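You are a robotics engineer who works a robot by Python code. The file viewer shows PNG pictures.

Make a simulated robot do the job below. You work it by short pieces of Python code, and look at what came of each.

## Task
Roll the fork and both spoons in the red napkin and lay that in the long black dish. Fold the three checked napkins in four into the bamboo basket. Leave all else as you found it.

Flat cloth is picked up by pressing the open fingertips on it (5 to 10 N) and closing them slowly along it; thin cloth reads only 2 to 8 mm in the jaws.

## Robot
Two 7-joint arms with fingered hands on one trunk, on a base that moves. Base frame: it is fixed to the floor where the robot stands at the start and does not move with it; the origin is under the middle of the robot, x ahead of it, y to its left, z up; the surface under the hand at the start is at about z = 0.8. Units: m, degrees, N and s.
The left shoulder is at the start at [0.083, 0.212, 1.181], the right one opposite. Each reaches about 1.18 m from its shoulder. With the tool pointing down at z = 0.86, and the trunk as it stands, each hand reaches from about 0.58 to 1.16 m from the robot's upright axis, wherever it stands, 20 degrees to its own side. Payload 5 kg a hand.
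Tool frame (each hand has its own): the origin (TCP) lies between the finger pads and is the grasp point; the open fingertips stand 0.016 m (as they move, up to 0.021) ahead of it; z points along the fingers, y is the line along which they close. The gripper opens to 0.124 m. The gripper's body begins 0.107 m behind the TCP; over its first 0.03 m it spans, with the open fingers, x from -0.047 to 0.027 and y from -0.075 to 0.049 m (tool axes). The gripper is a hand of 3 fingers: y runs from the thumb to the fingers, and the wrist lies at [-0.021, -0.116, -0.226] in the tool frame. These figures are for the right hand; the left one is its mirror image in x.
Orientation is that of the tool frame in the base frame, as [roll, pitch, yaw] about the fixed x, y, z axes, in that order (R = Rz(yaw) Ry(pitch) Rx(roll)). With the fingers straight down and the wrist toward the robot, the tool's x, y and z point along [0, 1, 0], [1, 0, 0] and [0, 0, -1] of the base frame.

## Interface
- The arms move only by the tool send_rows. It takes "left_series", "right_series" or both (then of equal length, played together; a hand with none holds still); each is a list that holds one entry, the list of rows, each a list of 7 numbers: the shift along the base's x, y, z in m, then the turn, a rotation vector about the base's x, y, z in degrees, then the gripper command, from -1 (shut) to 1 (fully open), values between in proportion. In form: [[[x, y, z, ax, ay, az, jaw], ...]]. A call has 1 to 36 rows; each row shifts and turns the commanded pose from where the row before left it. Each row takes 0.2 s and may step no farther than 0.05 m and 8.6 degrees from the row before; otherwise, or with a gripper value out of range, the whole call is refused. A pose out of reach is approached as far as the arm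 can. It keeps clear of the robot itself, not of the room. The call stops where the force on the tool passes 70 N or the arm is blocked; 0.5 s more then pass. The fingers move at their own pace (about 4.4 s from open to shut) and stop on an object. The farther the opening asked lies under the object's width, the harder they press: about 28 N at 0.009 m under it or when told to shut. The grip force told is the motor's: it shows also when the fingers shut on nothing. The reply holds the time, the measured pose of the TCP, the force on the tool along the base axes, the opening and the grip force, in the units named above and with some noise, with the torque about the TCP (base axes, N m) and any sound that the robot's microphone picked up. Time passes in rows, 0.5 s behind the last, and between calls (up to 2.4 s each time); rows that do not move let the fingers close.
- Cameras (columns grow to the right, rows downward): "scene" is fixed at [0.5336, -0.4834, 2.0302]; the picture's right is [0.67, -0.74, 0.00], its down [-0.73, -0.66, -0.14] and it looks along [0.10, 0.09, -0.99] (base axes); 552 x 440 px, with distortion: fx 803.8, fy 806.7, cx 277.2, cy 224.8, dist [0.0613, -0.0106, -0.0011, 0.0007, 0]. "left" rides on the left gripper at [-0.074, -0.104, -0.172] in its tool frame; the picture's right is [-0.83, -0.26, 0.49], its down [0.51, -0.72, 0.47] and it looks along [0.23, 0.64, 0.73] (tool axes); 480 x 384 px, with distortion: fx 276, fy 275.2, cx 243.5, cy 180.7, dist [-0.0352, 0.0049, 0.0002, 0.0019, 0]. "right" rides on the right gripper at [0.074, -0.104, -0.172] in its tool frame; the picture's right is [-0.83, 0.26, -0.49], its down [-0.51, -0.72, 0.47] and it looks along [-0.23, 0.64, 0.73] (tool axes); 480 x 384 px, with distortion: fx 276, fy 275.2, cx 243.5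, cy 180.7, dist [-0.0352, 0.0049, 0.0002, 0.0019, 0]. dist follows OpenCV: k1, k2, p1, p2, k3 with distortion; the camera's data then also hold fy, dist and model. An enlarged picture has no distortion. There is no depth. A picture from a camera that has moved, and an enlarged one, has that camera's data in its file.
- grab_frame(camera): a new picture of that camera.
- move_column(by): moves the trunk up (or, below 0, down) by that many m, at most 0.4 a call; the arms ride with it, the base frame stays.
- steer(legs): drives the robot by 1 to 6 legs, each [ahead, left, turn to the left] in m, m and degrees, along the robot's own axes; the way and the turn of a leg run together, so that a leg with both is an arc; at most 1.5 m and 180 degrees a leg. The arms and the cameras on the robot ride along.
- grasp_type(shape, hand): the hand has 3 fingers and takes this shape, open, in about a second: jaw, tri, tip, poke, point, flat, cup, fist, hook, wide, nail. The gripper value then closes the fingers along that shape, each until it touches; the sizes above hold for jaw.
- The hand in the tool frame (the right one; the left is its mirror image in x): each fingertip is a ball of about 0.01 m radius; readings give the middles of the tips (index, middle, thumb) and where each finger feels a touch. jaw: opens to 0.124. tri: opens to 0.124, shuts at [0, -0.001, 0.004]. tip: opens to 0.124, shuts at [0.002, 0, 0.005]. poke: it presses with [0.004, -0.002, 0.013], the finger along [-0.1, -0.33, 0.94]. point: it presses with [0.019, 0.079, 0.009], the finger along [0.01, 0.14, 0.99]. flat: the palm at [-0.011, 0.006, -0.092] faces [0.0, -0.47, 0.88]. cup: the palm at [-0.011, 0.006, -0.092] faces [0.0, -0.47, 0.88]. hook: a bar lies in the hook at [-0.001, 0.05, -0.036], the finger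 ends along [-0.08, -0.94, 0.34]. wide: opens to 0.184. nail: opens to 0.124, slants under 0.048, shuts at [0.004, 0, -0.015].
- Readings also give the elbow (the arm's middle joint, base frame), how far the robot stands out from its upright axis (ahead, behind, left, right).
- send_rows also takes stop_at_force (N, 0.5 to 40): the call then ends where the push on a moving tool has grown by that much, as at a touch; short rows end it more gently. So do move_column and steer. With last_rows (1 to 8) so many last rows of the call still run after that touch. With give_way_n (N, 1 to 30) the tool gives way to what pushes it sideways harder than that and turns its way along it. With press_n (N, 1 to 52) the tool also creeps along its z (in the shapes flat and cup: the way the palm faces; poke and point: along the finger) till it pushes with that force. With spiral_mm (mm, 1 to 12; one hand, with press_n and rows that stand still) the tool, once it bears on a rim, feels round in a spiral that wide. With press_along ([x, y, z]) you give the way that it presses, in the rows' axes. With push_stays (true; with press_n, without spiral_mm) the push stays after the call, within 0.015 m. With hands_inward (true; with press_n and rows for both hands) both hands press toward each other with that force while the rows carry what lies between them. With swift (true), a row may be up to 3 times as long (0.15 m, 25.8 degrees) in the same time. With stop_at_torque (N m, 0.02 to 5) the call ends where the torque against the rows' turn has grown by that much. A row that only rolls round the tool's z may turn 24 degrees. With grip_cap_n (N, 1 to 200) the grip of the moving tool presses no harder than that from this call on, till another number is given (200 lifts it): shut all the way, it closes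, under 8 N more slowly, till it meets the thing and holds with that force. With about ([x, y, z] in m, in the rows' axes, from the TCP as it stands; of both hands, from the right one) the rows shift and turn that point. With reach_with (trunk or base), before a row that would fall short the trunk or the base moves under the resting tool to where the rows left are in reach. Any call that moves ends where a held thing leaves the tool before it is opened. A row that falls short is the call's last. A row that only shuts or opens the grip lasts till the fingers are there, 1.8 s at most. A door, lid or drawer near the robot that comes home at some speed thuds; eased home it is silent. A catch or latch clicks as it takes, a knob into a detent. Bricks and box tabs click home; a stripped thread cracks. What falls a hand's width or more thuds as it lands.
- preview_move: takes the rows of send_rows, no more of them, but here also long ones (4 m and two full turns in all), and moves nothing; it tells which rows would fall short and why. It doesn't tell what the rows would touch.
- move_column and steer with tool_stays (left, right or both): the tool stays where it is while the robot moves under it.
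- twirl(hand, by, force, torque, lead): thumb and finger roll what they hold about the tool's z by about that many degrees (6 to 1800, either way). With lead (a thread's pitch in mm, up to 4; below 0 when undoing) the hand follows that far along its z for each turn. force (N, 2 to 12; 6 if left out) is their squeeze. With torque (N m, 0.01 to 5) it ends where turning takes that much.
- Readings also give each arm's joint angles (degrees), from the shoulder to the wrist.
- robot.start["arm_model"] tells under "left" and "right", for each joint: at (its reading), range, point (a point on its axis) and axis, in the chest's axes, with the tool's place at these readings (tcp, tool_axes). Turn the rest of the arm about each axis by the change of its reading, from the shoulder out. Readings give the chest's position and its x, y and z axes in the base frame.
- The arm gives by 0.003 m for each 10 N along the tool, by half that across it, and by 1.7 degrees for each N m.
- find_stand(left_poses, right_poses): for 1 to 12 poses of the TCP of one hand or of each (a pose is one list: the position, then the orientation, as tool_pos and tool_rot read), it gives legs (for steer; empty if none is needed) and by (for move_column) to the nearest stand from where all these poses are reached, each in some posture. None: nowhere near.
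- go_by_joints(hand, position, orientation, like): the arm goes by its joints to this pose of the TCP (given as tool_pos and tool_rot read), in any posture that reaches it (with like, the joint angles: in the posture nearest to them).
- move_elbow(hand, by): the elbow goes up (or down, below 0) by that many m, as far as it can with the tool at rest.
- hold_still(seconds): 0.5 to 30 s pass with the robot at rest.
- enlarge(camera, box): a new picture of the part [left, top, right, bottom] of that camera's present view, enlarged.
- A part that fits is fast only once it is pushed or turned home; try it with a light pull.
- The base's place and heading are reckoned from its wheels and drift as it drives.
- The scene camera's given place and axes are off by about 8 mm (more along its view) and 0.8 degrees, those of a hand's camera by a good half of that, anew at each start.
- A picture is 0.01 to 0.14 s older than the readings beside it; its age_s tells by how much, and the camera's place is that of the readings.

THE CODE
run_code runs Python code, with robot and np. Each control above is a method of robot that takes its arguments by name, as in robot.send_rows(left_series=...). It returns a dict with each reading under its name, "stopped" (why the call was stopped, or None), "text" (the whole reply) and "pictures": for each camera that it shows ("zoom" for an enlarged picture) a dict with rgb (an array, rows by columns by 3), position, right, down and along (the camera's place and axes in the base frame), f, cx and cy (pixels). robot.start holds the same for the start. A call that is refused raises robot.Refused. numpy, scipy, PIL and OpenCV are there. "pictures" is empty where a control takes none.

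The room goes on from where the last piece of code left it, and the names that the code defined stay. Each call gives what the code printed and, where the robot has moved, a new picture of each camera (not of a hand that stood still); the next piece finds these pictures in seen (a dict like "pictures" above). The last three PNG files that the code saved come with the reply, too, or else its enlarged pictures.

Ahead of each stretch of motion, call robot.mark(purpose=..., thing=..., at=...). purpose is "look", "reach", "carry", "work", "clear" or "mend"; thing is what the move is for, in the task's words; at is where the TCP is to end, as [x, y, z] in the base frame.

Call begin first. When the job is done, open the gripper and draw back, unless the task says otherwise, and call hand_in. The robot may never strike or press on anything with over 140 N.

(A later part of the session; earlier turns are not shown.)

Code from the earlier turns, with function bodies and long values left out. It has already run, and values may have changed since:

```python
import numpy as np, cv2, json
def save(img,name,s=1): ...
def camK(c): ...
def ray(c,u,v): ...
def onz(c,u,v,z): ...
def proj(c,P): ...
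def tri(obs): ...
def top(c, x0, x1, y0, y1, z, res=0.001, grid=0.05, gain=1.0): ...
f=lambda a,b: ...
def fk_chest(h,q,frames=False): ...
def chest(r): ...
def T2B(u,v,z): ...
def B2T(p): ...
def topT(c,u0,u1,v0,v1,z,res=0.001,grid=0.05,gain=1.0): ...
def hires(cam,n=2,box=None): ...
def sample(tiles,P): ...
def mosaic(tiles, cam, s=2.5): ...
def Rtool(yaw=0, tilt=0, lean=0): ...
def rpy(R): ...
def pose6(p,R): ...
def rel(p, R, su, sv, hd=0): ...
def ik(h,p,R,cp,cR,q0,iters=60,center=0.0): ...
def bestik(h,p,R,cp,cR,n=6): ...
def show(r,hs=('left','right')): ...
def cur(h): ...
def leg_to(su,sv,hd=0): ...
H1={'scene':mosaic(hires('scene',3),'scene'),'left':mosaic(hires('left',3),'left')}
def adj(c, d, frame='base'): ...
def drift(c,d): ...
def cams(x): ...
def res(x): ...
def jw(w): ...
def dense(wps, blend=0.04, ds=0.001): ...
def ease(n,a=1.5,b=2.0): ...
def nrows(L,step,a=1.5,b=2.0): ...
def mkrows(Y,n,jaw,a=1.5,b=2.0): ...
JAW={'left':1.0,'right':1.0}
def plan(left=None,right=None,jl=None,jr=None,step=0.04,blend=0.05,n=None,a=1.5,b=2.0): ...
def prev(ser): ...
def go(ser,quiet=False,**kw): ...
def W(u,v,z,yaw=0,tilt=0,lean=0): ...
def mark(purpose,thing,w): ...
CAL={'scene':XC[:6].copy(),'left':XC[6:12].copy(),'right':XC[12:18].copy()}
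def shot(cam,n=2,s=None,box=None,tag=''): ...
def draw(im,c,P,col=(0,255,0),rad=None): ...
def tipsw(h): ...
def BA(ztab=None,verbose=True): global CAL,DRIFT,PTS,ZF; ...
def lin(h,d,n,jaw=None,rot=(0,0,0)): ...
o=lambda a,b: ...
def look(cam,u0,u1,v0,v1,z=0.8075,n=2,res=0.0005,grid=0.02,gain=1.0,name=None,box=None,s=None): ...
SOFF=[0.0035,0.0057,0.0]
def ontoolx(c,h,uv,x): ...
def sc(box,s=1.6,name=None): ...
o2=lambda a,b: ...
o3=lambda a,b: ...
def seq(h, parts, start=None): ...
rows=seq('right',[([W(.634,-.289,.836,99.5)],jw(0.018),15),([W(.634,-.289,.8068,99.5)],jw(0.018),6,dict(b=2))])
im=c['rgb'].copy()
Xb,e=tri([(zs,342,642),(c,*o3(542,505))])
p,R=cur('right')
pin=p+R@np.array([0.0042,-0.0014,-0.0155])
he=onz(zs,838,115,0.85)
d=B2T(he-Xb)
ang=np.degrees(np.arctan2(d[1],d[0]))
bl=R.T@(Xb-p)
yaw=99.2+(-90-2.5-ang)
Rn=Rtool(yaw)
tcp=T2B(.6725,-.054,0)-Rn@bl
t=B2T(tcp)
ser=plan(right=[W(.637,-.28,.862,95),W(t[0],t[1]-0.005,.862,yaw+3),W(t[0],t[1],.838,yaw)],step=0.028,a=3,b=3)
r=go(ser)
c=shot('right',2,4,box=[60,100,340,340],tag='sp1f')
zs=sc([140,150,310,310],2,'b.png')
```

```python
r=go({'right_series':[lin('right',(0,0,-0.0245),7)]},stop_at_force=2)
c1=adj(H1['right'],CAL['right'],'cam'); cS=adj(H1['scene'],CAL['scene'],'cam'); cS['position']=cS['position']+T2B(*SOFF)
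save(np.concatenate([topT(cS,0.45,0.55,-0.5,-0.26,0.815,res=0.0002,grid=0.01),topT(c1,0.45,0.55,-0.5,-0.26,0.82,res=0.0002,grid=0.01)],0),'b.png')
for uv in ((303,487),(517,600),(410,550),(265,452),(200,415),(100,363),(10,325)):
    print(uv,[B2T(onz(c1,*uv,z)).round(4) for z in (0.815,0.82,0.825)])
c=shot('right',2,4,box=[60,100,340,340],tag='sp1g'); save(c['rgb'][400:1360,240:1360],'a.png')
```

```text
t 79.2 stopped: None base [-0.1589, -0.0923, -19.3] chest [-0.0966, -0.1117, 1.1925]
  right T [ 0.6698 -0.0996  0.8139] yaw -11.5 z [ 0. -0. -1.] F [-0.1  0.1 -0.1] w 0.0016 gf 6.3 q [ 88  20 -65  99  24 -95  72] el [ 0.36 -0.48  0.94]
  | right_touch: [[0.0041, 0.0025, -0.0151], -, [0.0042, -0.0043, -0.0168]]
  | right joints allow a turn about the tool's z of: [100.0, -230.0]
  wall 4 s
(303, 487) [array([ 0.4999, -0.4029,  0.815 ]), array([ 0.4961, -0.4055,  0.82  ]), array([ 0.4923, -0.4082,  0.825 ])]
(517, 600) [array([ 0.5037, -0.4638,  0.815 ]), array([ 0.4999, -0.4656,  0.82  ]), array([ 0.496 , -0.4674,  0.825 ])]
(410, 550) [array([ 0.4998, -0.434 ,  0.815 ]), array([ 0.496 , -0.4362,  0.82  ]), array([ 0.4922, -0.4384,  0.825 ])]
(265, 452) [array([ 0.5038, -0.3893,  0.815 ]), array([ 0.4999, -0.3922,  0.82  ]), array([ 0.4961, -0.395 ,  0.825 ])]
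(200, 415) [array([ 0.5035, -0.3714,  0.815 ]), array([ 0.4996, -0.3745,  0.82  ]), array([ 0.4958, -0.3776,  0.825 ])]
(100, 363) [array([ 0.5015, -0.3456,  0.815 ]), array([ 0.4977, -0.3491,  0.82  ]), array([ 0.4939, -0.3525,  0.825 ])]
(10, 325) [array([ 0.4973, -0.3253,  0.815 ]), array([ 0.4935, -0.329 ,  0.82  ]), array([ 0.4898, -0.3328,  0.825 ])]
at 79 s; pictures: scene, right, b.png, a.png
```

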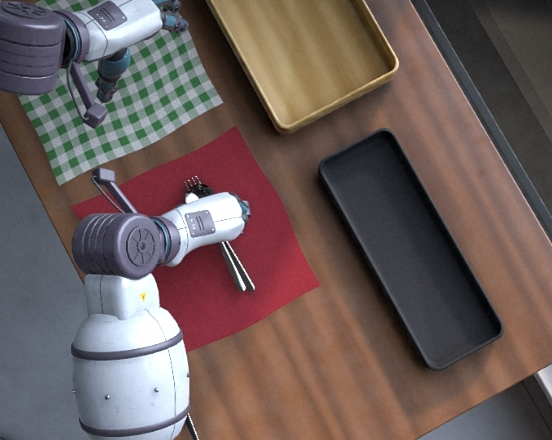

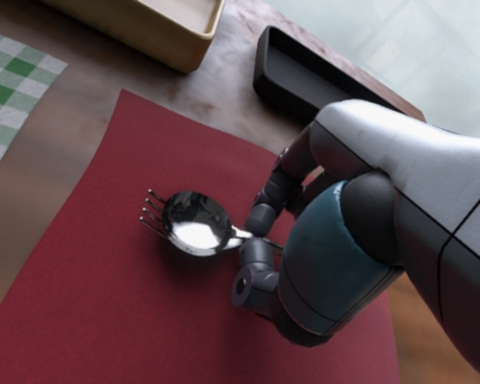

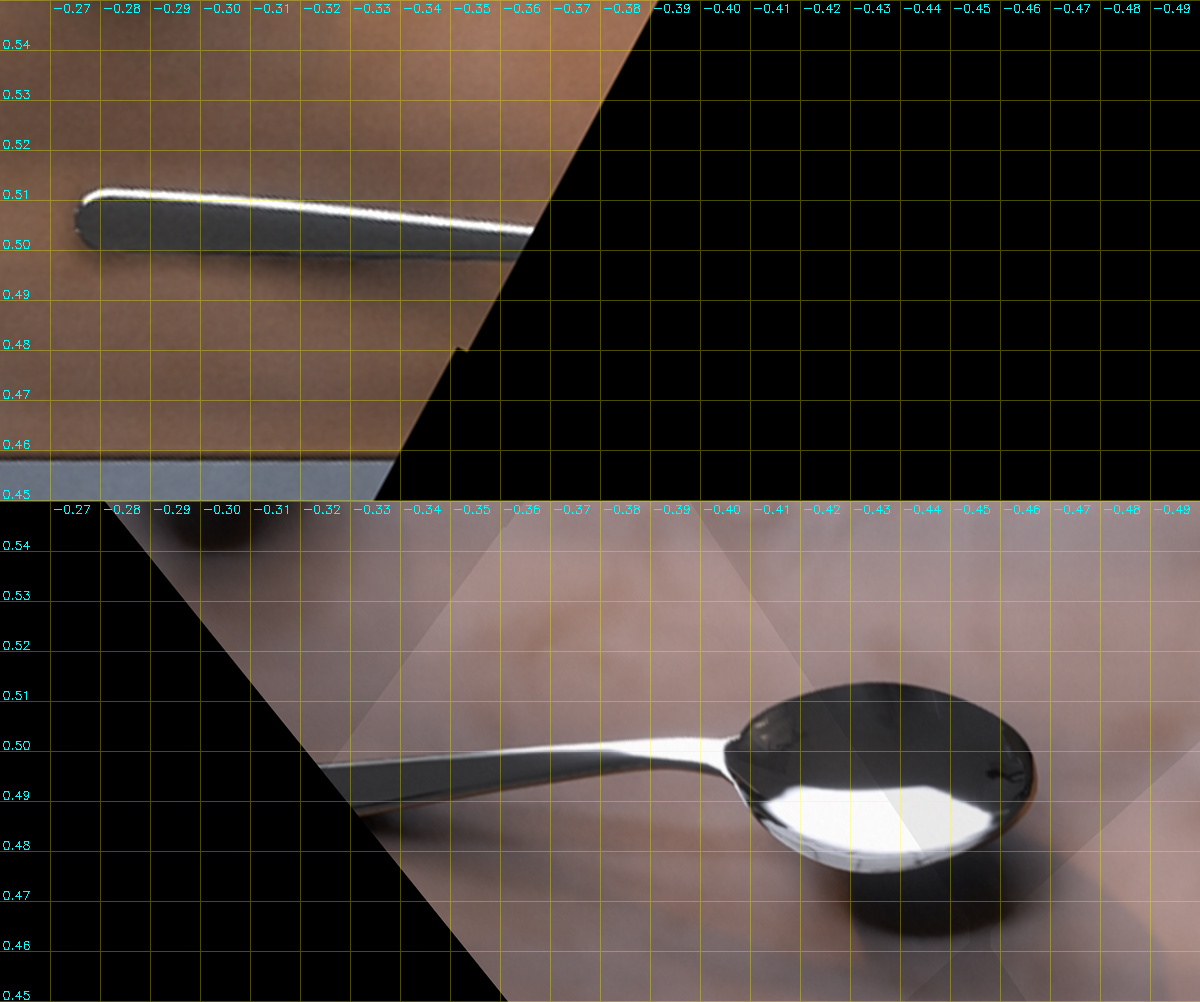

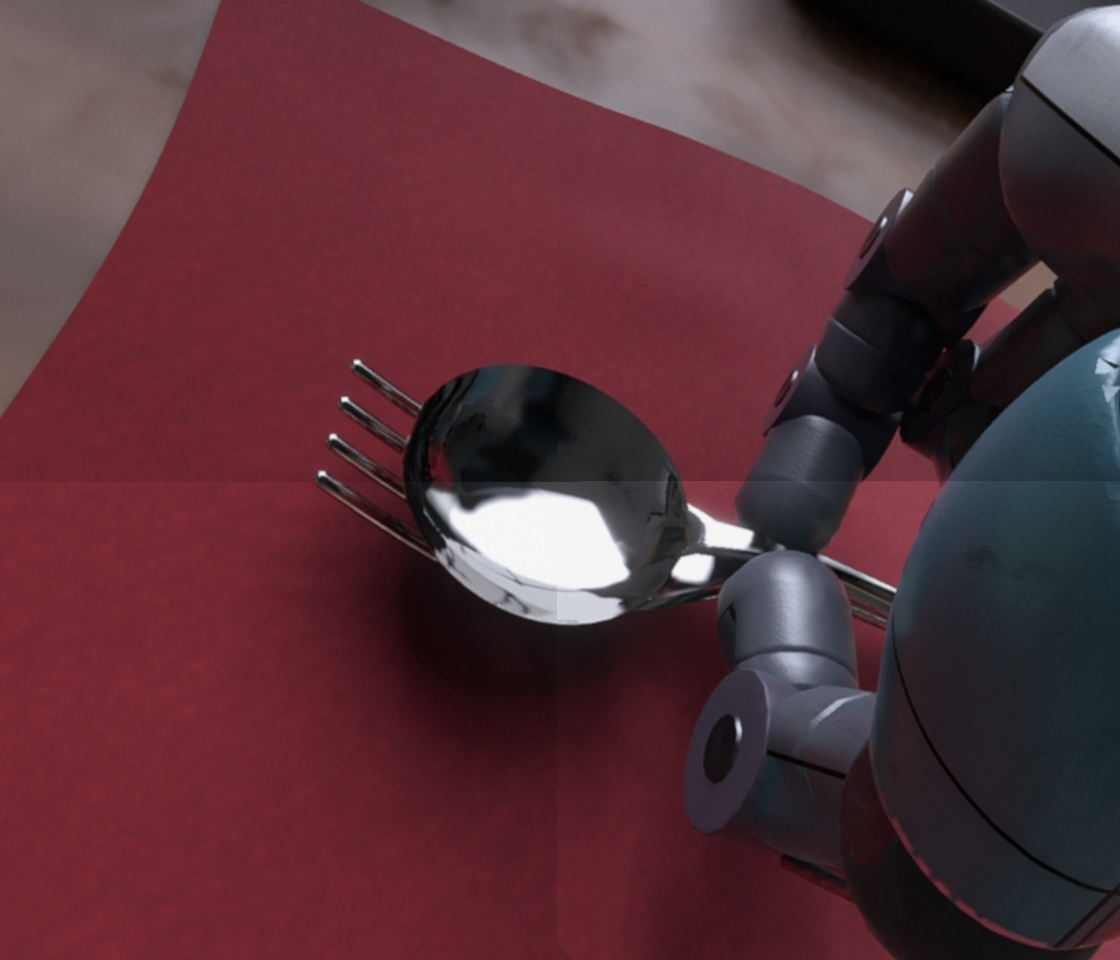

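```python
mark('clear','round spoon',W(.665,-.11,.85))
r=go({'right_series':[lin('right',(0,0,-0.0005),1,jw(0.008))+lin('right',(0,0,0),2,jw(0.02))]})
mark('reach','second spoon',W(.499,-.394,.806))
ser=plan(right=[W(.67,-.10,.862,-11),W(.51,-.375,.862,-3.3),W(.499,-.394,.838,-3.3)],jr=jw(0.02),step=0.035)
prev(ser)
r=go(ser)
c=shot('right',2,4,box=[60,100,340,340],tag='sp2a'); im=c['rgb'].copy()
for t in tipsw('right'): draw(im,c,t,rad=0.01)
for u,v,z in ((.506,-.277,.811),(.503,-.329,.811),(.5017,-.345,.815),(.500,-.374,.8195)): draw(im,c,T2B(u,v,z),(255,0,0))
save(im[400:1360,240:1360],'a.png')
zs=sc([140,150,310,310],2,'b.png')
```

```text
t 81.0 stopped: None base [-0.1589, -0.0923, -19.3] chest [-0.0967, -0.1117, 1.1925]
  right T [ 0.6697 -0.0997  0.8137] yaw -11.5 z [ 0. -0. -1.] F [-0.1  0.1  0.1] w 0.0202 gf 0.1 q [ 88  20 -65  99  24 -95  72] el [ 0.36 -0.48  0.94]
  | right joints allow a turn about the tool's z of: [100.0, -230.0]
  wall 5 s
preview [14] every row is in reach
right fingertips at the last pose, as now bent (base frame): [[0.36, -0.541, 0.852], [0.331, -0.548, 0.894], [0.321, -0.527, 0.854]]
t 84.2 stopped: None base [-0.1588, -0.0923, -19.3] chest [-0.097, -0.1118, 1.1928]
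  right T [ 0.4978 -0.3944  0.8371] yaw -3.6 z [-0. -0. -1.] F [-0.1  0.2  0. ] w 0.0205 gf 0.0 q [ 73  66 -53 132  38 -79  65] el [ 0.13 -0.77  1.03]
  | right joints allow a turn about the tool's z of: [100.0, -240.0]
  wall 3 s
at 84 s; pictures: scene, right, a.png, b.png
```

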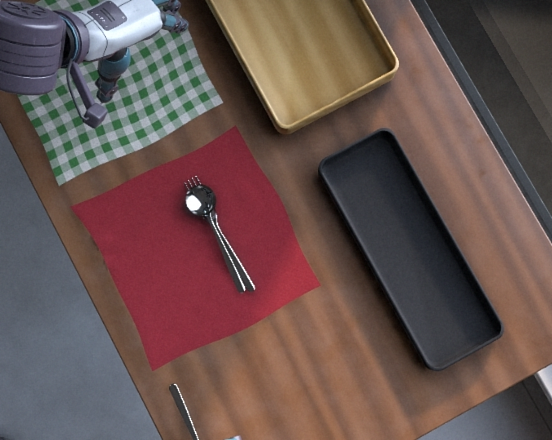

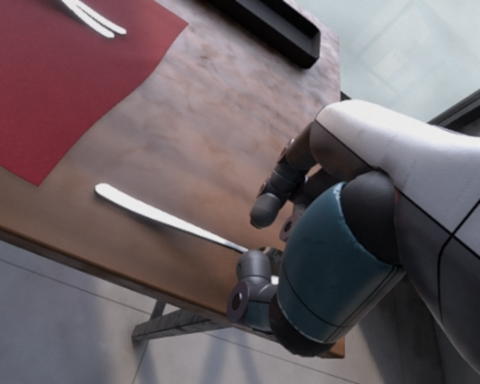

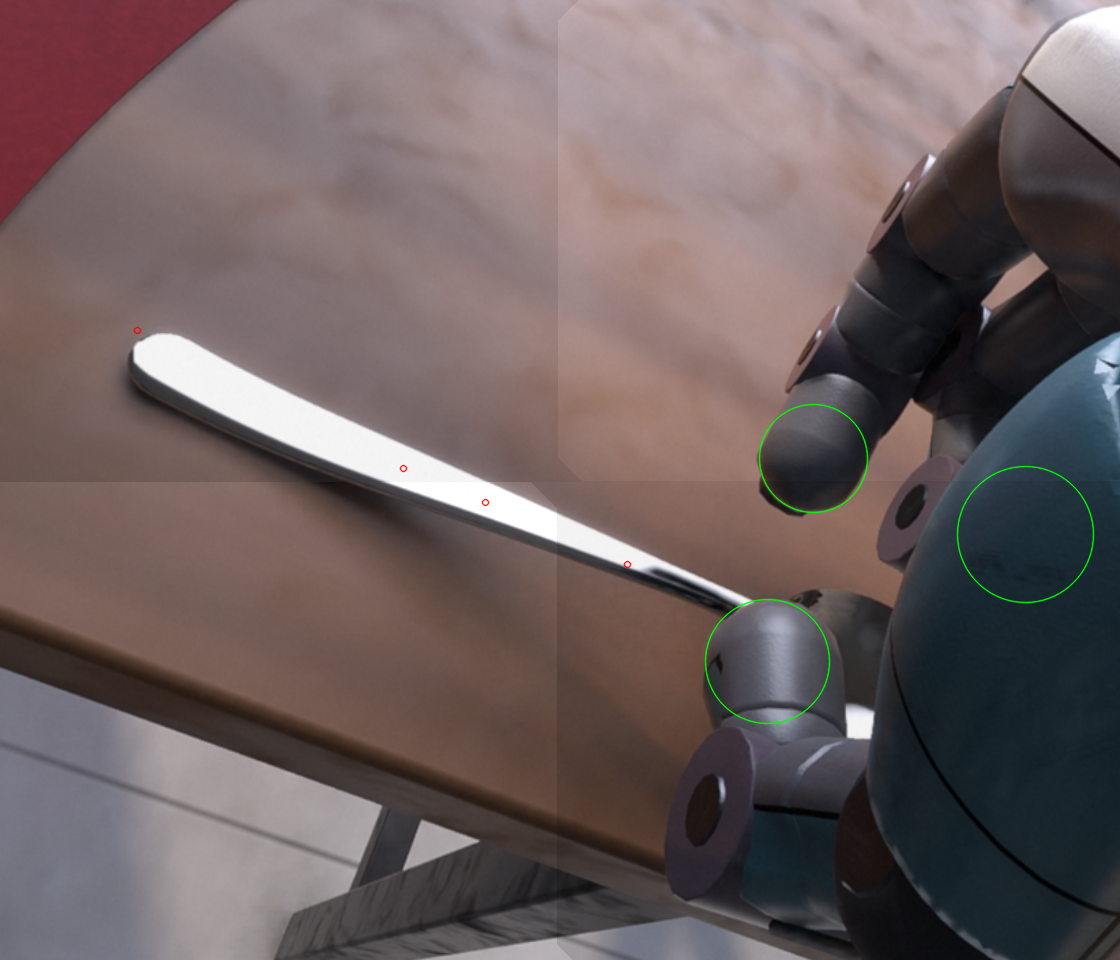

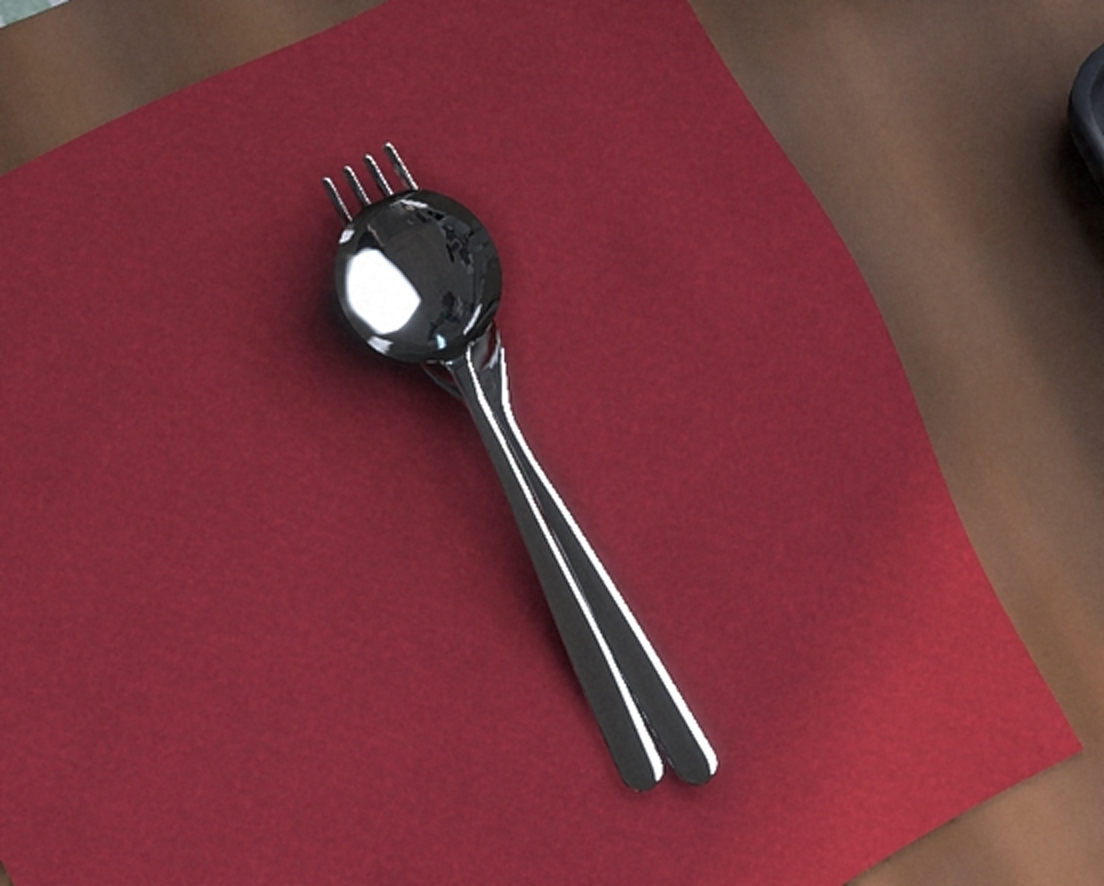

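```python
r=go(plan(right=[W(.4995,-.394,.8055,-3.3)],step=0.008,a=0,b=2),stop_at_force=2.5)
if not r['stopped']:
    r=go({'right_series':[lin('right',(0,0,0),6,-1.0)]},grip_cap_n=6)
    mark('carry','second spoon',W(.67,-.14,.815))
    r=go({'right_series':[lin('right',(0.004,0,0.036),4)]})
c=shot('right',2,4,box=[60,100,340,340],tag='sp2b'); save(c['rgb'][400:1360,240:1360],'a.png')
zs=sc([130,330,270,440],2,'b.png')
```

```text
t 85.9 stopped: None base [-0.1589, -0.0923, -19.3] chest [-0.0969, -0.1117, 1.1928]
  right T [ 0.5003 -0.3942  0.8059] yaw -3.1 z [-0. -0. -1.] F [-0.1  0.2  0. ] w 0.0205 gf 0.0 q [ 70  65 -54 131  35 -76  65] el [ 0.13 -0.77  1.02]
  | right joints allow a turn about the tool's z of: [100.0, -240.0]
  wall 1 s
t 88.4 stopped: None base [-0.1589, -0.0923, -19.3] chest [-0.097, -0.1117, 1.1928]
  right T [ 0.5003 -0.3941  0.8064] yaw -3.1 z [-0. -0. -1.] F [-0.1 -0.1  1. ] w 0.0 gf 5.7 q [ 70  65 -54 131  35 -76  65] el [ 0.13 -0.77  1.02]
  | right_touch: [[0.0054, 0.0012, -0.0134], -, [0.0026, -0.0053, -0.0132]]
  | right joints allow a turn about the tool's z of: [100.0, -240.0]
  wall 3 s
t 89.6 stopped: None base [-0.1589, -0.0923, -19.3] chest [-0.0969, -0.1116, 1.1928]
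  right T [ 0.5034 -0.3939  0.842 ] yaw -3.1 z [-0. -0. -1.] F [-0.1  0.2 -0.4] w 0.0 gf 5.3 q [ 73  65 -52 132  38 -80  64] el [ 0.13 -0.77  1.03]
  | right_touch: [[0.0039, -0.0013, -0.0105], -, [0.0046, -0.0052, -0.0088]]
  | right joints allow a turn about the tool's z of: [100.0, -240.0]
  wall 1 s
at 90 s; pictures: scene, right, a.png, b.png
```

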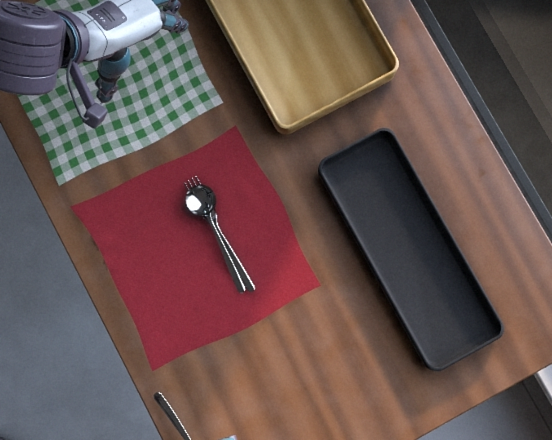

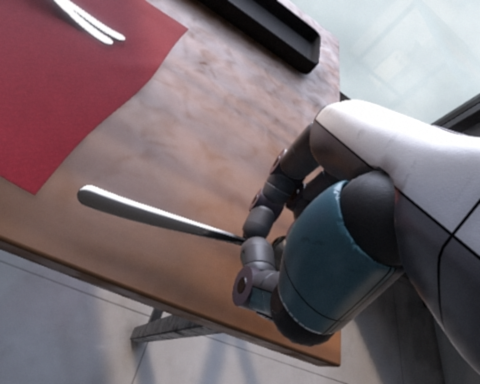

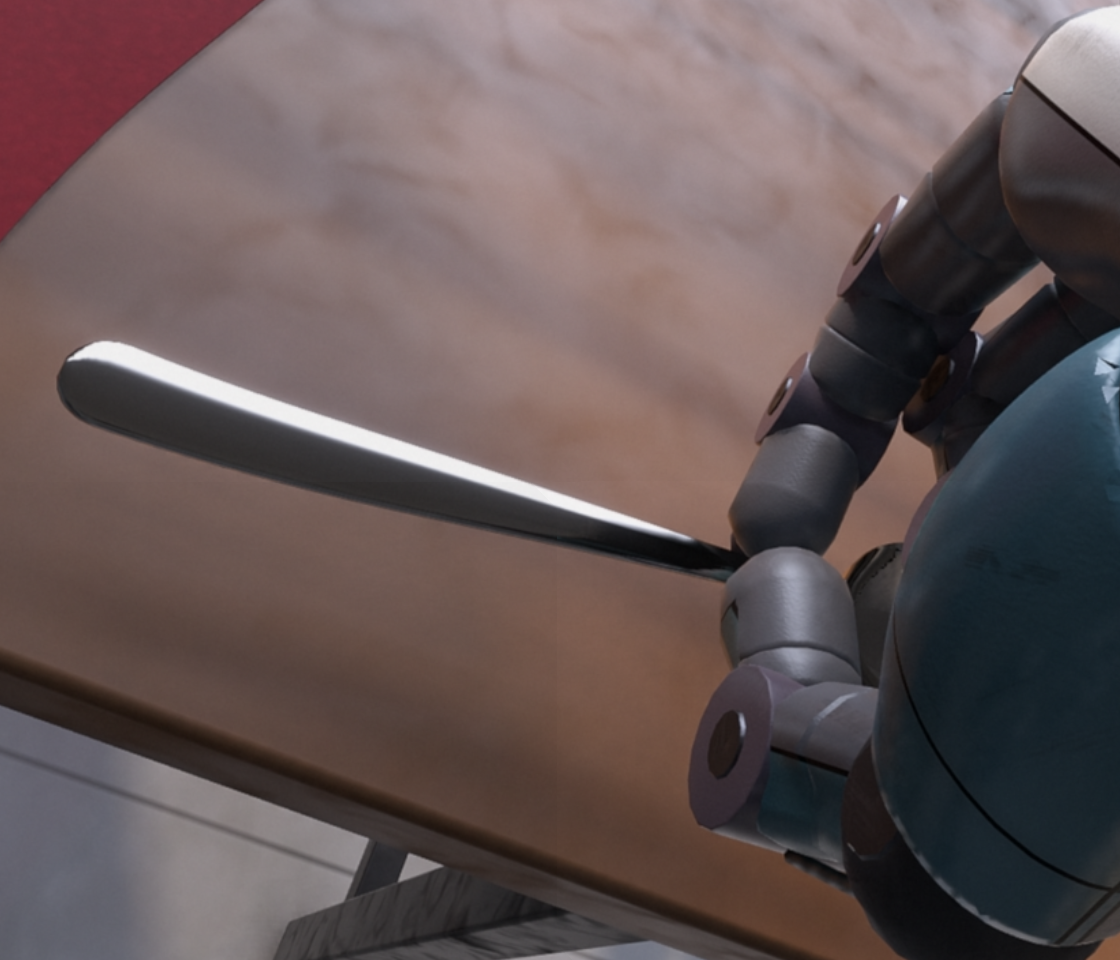

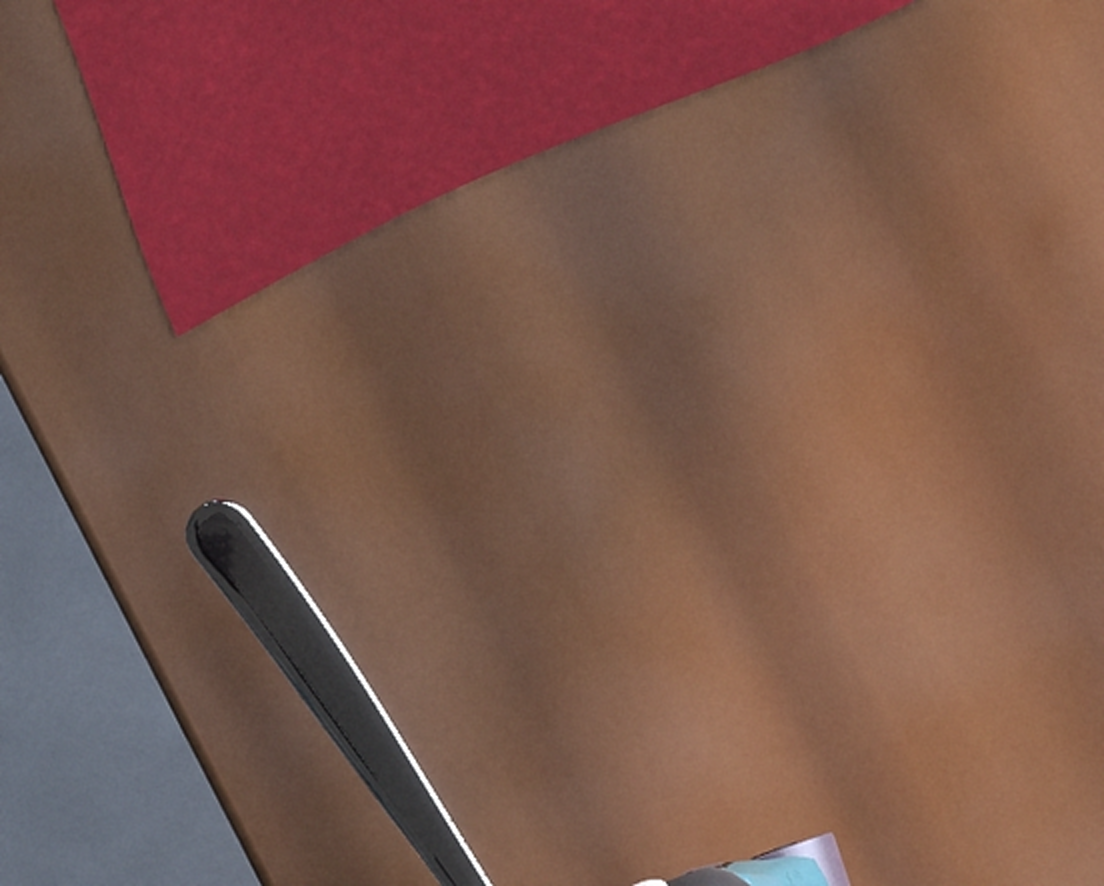

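```python
Xe,e=tri([(zs,207,505),(c,*o3(66,370))]); print('end',B2T(Xe).round(4),e)
p,R=cur('right'); pin=p+R@np.array([0.0042,-0.003,-0.0097]); print('pinch',B2T(pin))
d=B2T(Xe-pin); ang=np.degrees(np.arctan2(d[1],d[0])); print(ang,d)
yaw=-3.1+(88.7-ang); Rn=Rtool(yaw); t=B2T(T2B(.6685,-.143,0)-Rn@np.array([0.0042,-0.003,0])); print(yaw,t)
ser=plan(right=[W(.52,-.37,.875,-3.1),W(t[0]-0.005,t[1]-0.01,.875,yaw),W(t[0],t[1],.853,yaw)],step=0.025,a=3,b=3)
prev(ser)
r=go(ser)
c=shot('right',2,4,box=[40,100,340,340],tag='sp2c'); save(c['rgb'][400:1360,160:1360],'a.png')
zs=sc([140,150,310,310],2,'b.png')
```

```text
end [ 0.4855 -0.2764  0.8438] [0.0009121927994539415, 0.0009121927994538795]
pinch [ 0.50065314 -0.38947853  0.85169788]
97.61638900265653 [-0.01512464  0.1131071  -0.00794649]
-12.01638900265653 [ 0.67055986 -0.14773254  0.        ]
preview [17] every row is in reach
right fingertips at the last pose, as now bent (base frame): [[0.593, -0.36, 0.868], [0.574, -0.371, 0.921], [0.575, -0.354, 0.87]]
t 93.4 stopped: None base [-0.1589, -0.0923, -19.3] chest [-0.0967, -0.1117, 1.1925]
  right T [ 0.6716 -0.1483  0.8528] yaw -11.8 z [-0.  0. -1.] F [-0.   0.1 -0.4] w 0.0 gf 5.3 q [ 89  25 -62 102  28 -97  70] el [ 0.35 -0.52  0.96]
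  | right_touch: [[0.0035, -0.0003, -0.0094], -, [0.0044, -0.0058, -0.0084]]
  | right joints allow a turn about the tool's z of: [100.0, -230.0]
  wall 5 s
at 93 s; pictures: scene, right, a.png, b.png
```

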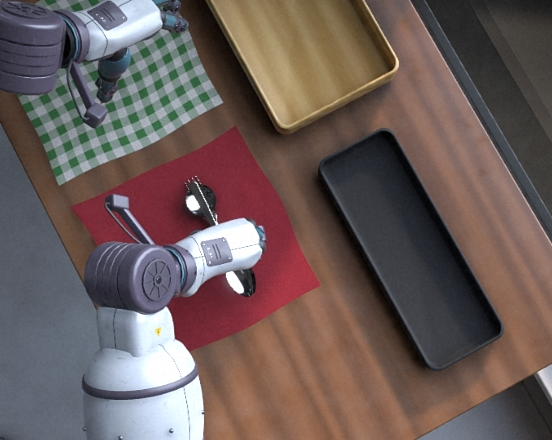

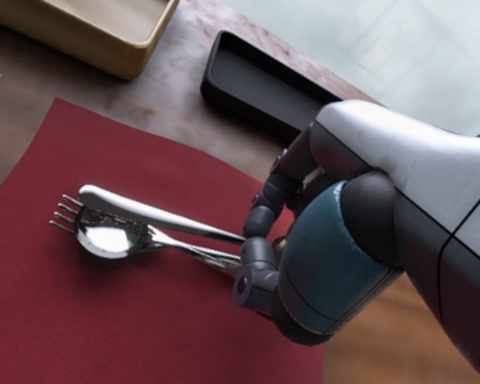

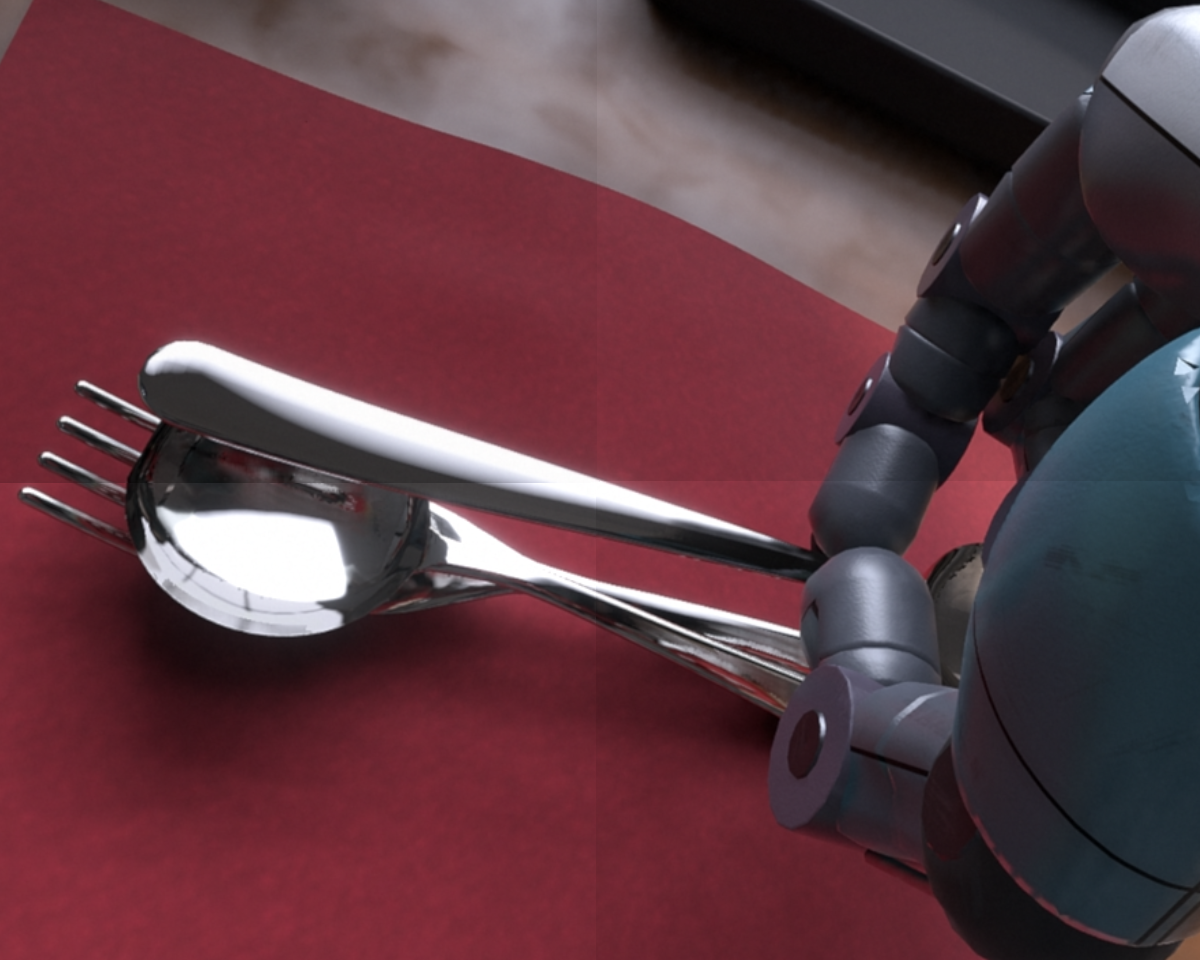

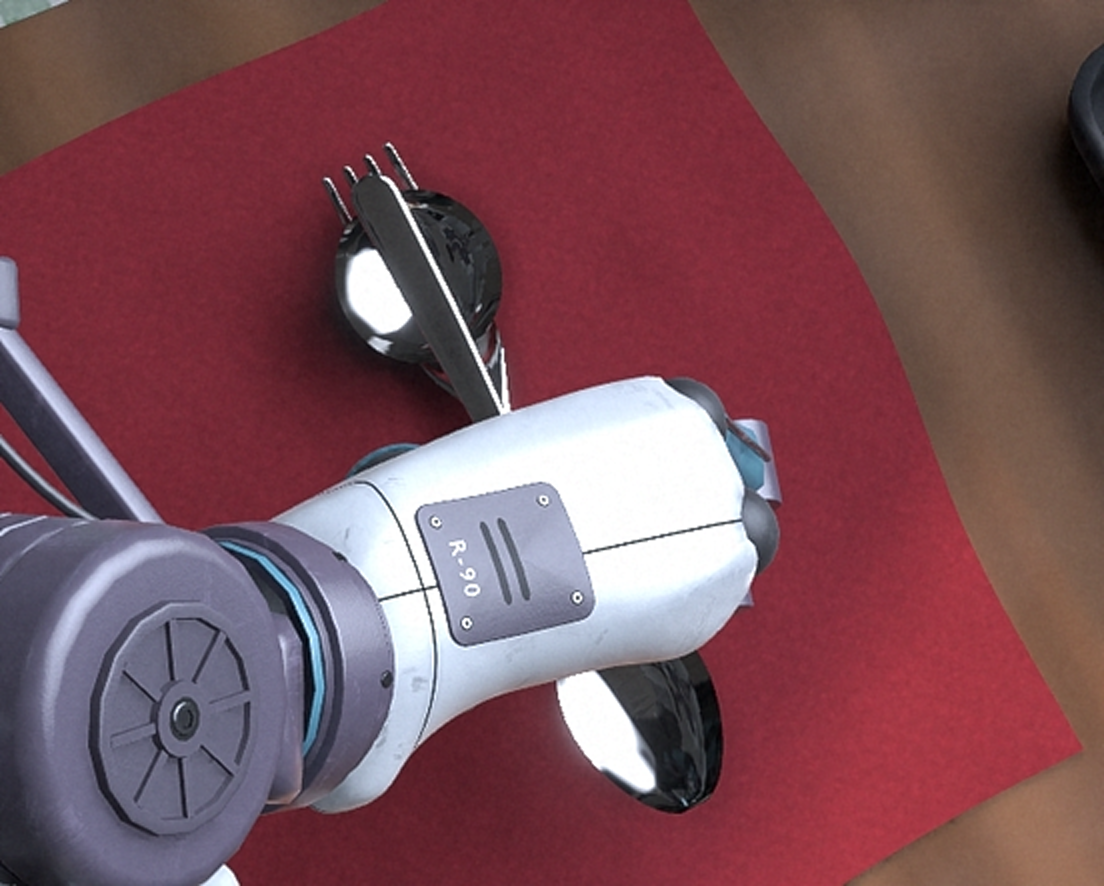

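```python
r=go(plan(right=[W(.6716,-.1483,.8245,-11.8,12)],step=0.012,a=0,b=3,n=8),stop_at_force=1.5)
c=shot('right',2,4,box=[40,100,340,340],tag='sp2d'); save(c['rgb'][400:1360,160:1360],'a.png')
zs=sc([140,150,310,310],2,'b.png')
```

```text
t 95.5 stopped: None base [-0.1589, -0.0923, -19.3] chest [-0.0968, -0.1117, 1.1924]
  right T [ 0.6713 -0.1477  0.8241] yaw -11.7 z [-0.2   0.04 -0.98] F [-0.1 -0.3 -0.5] w 0.0 gf 4.6 q [ 89  23 -60  95  37 -97  66] el [ 0.36 -0.51  0.96]
  | right_touch: [[0.004, 0.0001, -0.0109], -, [0.0042, -0.0053, -0.0081]]
  | right joints allow a turn about the tool's z of: [120.0, -210.0]
  wall 3 s
at 95 s; pictures: scene, right, a.png, b.png
```

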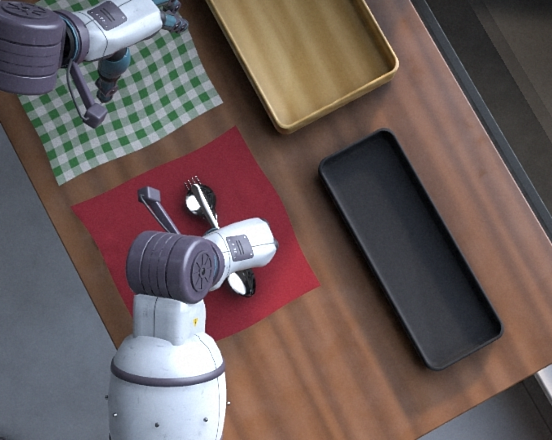

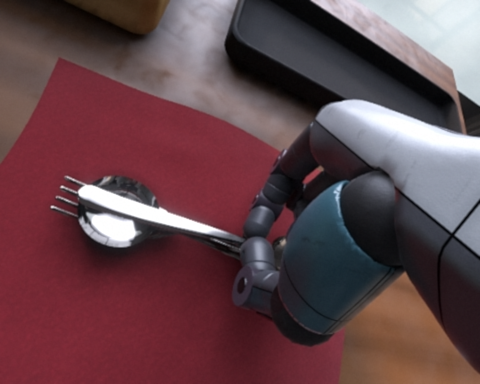

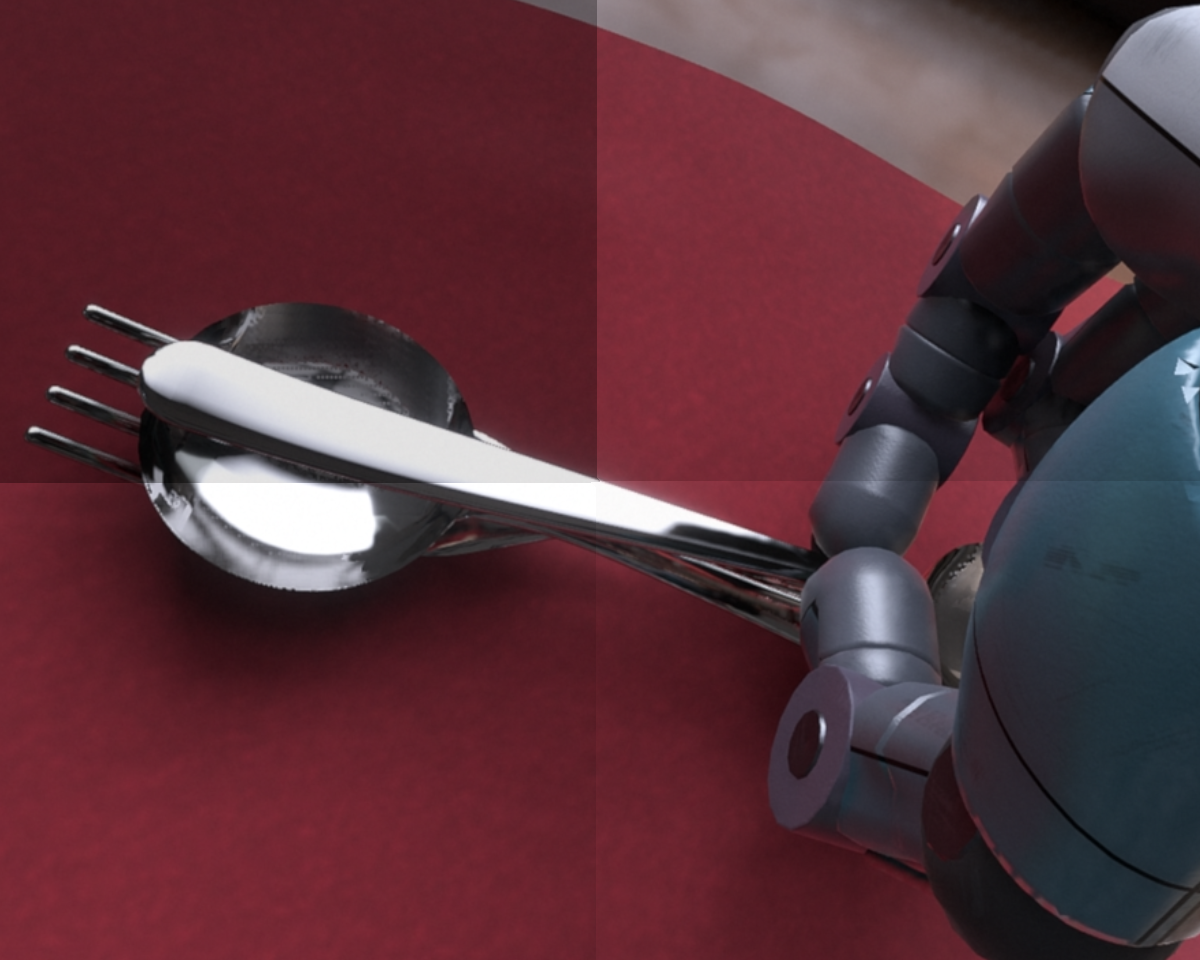

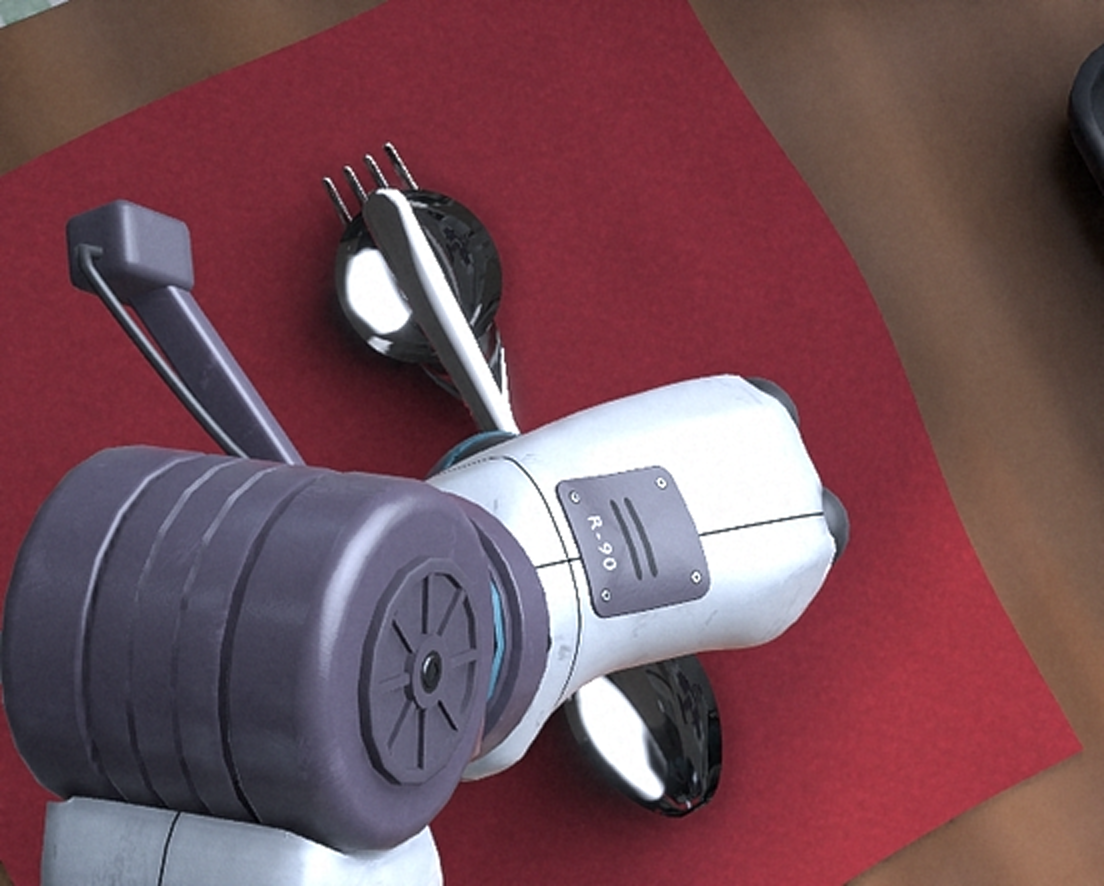

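```python
r=go({'right_series':[lin('right',(0,0,-0.0035),2)+lin('right',(0,0,0),1,jw(0.008))+lin('right',(0,0,0),2,jw(0.02))]})
mark('clear','second spoon',W(.70,-.20,.885))
r=go(plan(right=[W(.673,-.149,.865,-10,8),W(.705,-.21,.885,0,0)],jr=jw(0.04),step=0.025,blend=0.03))
r=show(robot.grasp_type(shape='jaw',hand='right'),['right']); JAW['right']=1.0
c=shot('right',2,2); save(c['rgb'],'a.png')
c,im=look('scene',0.44,0.86,-0.36,0.08,n=2,box=[40,100,400,420],s=3,name='b.png')
```

```text
t 97.7 stopped: None base [-0.1589, -0.0923, -19.3] chest [-0.0969, -0.1117, 1.1924]
  right T [ 0.6712 -0.1477  0.8205] yaw -11.7 z [-0.2   0.04 -0.98] F [-0.2 -0.3 -0.1] w 0.0189 gf 0.1 q [ 89  23 -60  95  37 -97  66] el [ 0.36 -0.51  0.96]
  | right joints allow a turn about the tool's z of: [120.0, -210.0]
  wall 8 s
t 99.6 stopped: None base [-0.1589, -0.0923, -19.3] chest [-0.0968, -0.1116, 1.1928]
  right T [ 0.7054 -0.2108  0.8855] yaw -0.4 z [-0.01 -0.   -1.  ] F [-0.4  0.4 -0.2] w 0.0397 gf 0.0 q [ 91  32 -58 101  36 -88  54] el [ 0.34 -0.57  0.99]
  | right joints allow a turn about the tool's z of: [120.0, -210.0]
  wall 2 s
t 100.5 stopped: None base [-0.1589, -0.0923, -19.3] chest [-0.0969, -0.1117, 1.1928]
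  right T [ 0.705  -0.211   0.8854] yaw -0.5 z [-0.01 -0.01 -1.  ] F [-0.   0.3  0.1] w 0.1142 gf 0.1 q [ 91  32 -58 101  36 -88  54] el [ 0.34 -0.57  0.99]
at 101 s; pictures: scene, right, a.png, b.png
```

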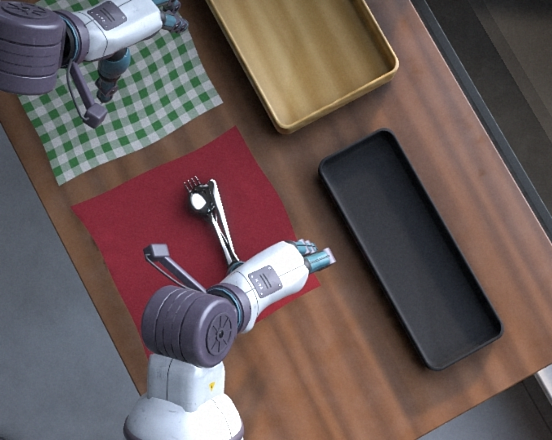

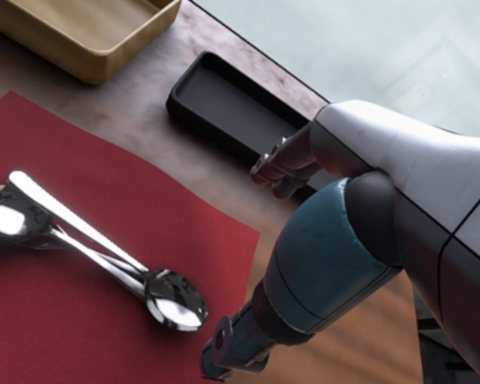

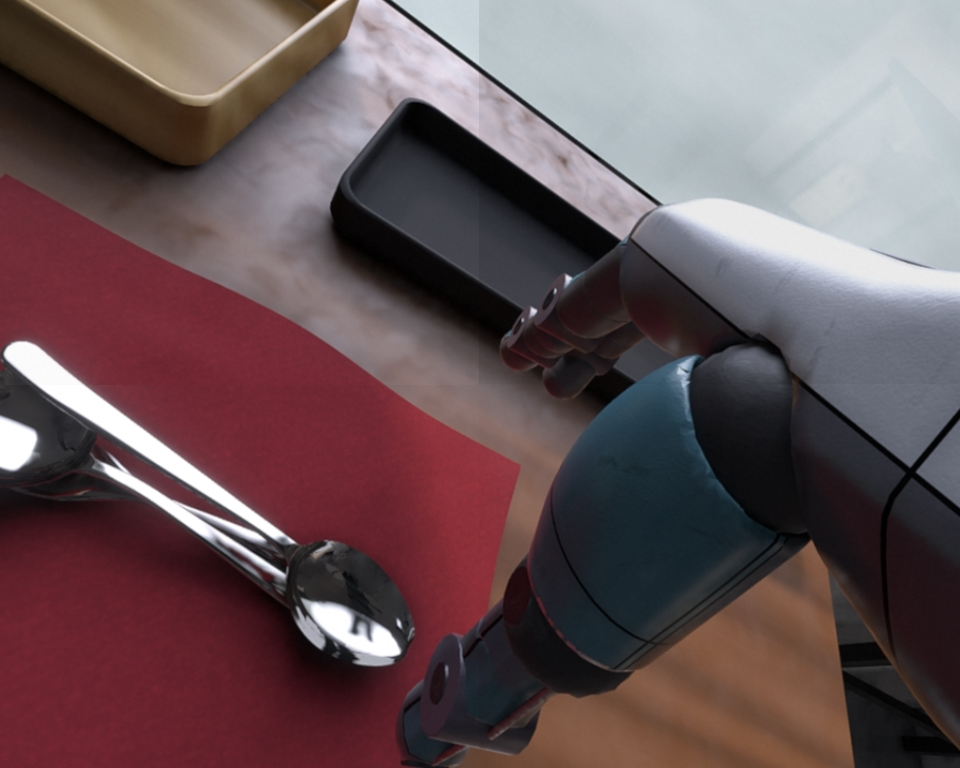

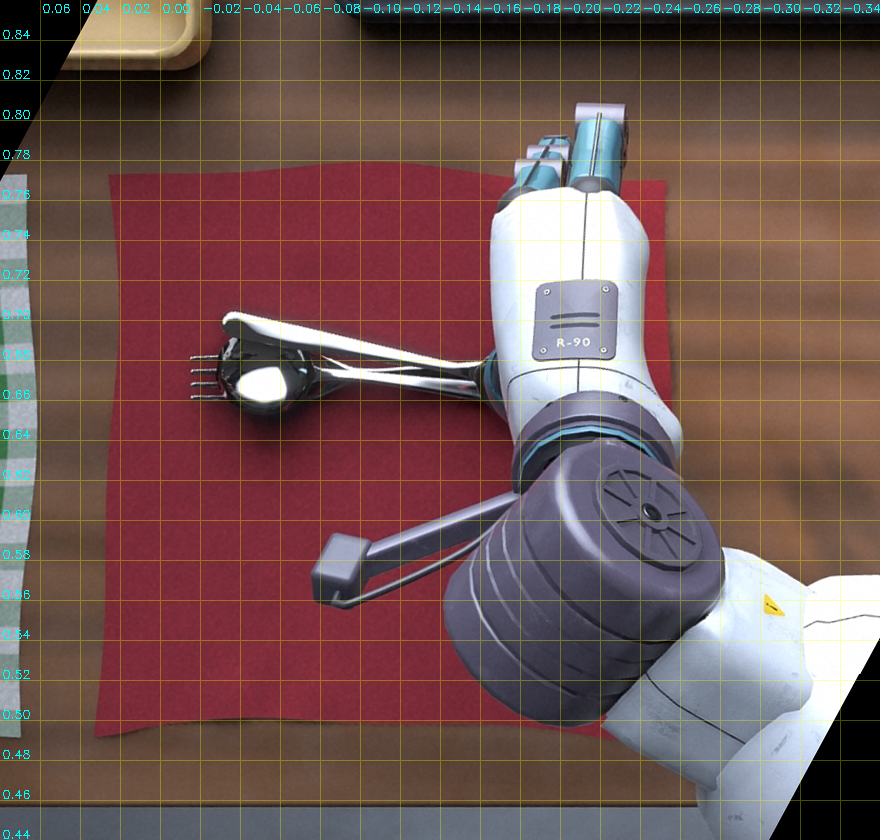

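```python
mark('reach','red napkin',W(.744,-.222,.822))
ser=plan(left=[W(.735,.02,.89,5),W(.745,-.003,.85)],right=[W(.742,-.222,.85)],jl=jw(0.03),jr=jw(0.03),n=17)
prev(ser)
r=go(ser)
cl,iml=look('left',0.62,0.86,-0.16,0.08,n=2,box=[150,100,480,384],s=3.5,gain=1.3)
cr,imr=look('right',0.62,0.86,-0.32,-0.08,n=2,box=[0,100,330,384],s=3.5,gain=1.3)
save(np.concatenate([iml,imr],1),'a.png',1.5)
```

```text
preview [17, 17] every row is in reach
left fingertips at the last pose, as now bent (base frame): [[0.766, -0.283, 0.846], [0.775, -0.259, 0.845], [0.634, -0.227, 0.848]]
right fingertips at the last pose, as now bent (base frame): [[0.697, -0.471, 0.846], [0.689, -0.494, 0.845], [0.559, -0.432, 0.848]]
t 104.6 stopped: None base [-0.1589, -0.0923, -19.3] chest [-0.0969, -0.1118, 1.1924]
  left T [ 0.745  -0.0033  0.8493] yaw 0.0 z [-0.  0. -1.] F [-0.2  0.2  0. ] w 0.0298 gf 0.1 q [102  39 -76  94  45 -72  57] el [0.34 0.35 1.06]
  right T [ 0.7426 -0.2212  0.8505] yaw -0.0 z [ 0.01  0.01 -1.  ] F [-0.1  0.2  0.1] w 0.031 gf 0.1 q [ 90  31 -59  94  35 -81  52] el [ 0.34 -0.57  0.98]
  | left joints allow a turn about the tool's z of: [190.0, -140.0]
  | right joints allow a turn about the tool's z of: [130.0, -200.0]
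  wall 3 s
at 105 s; pictures: scene, right, left, a.png
```

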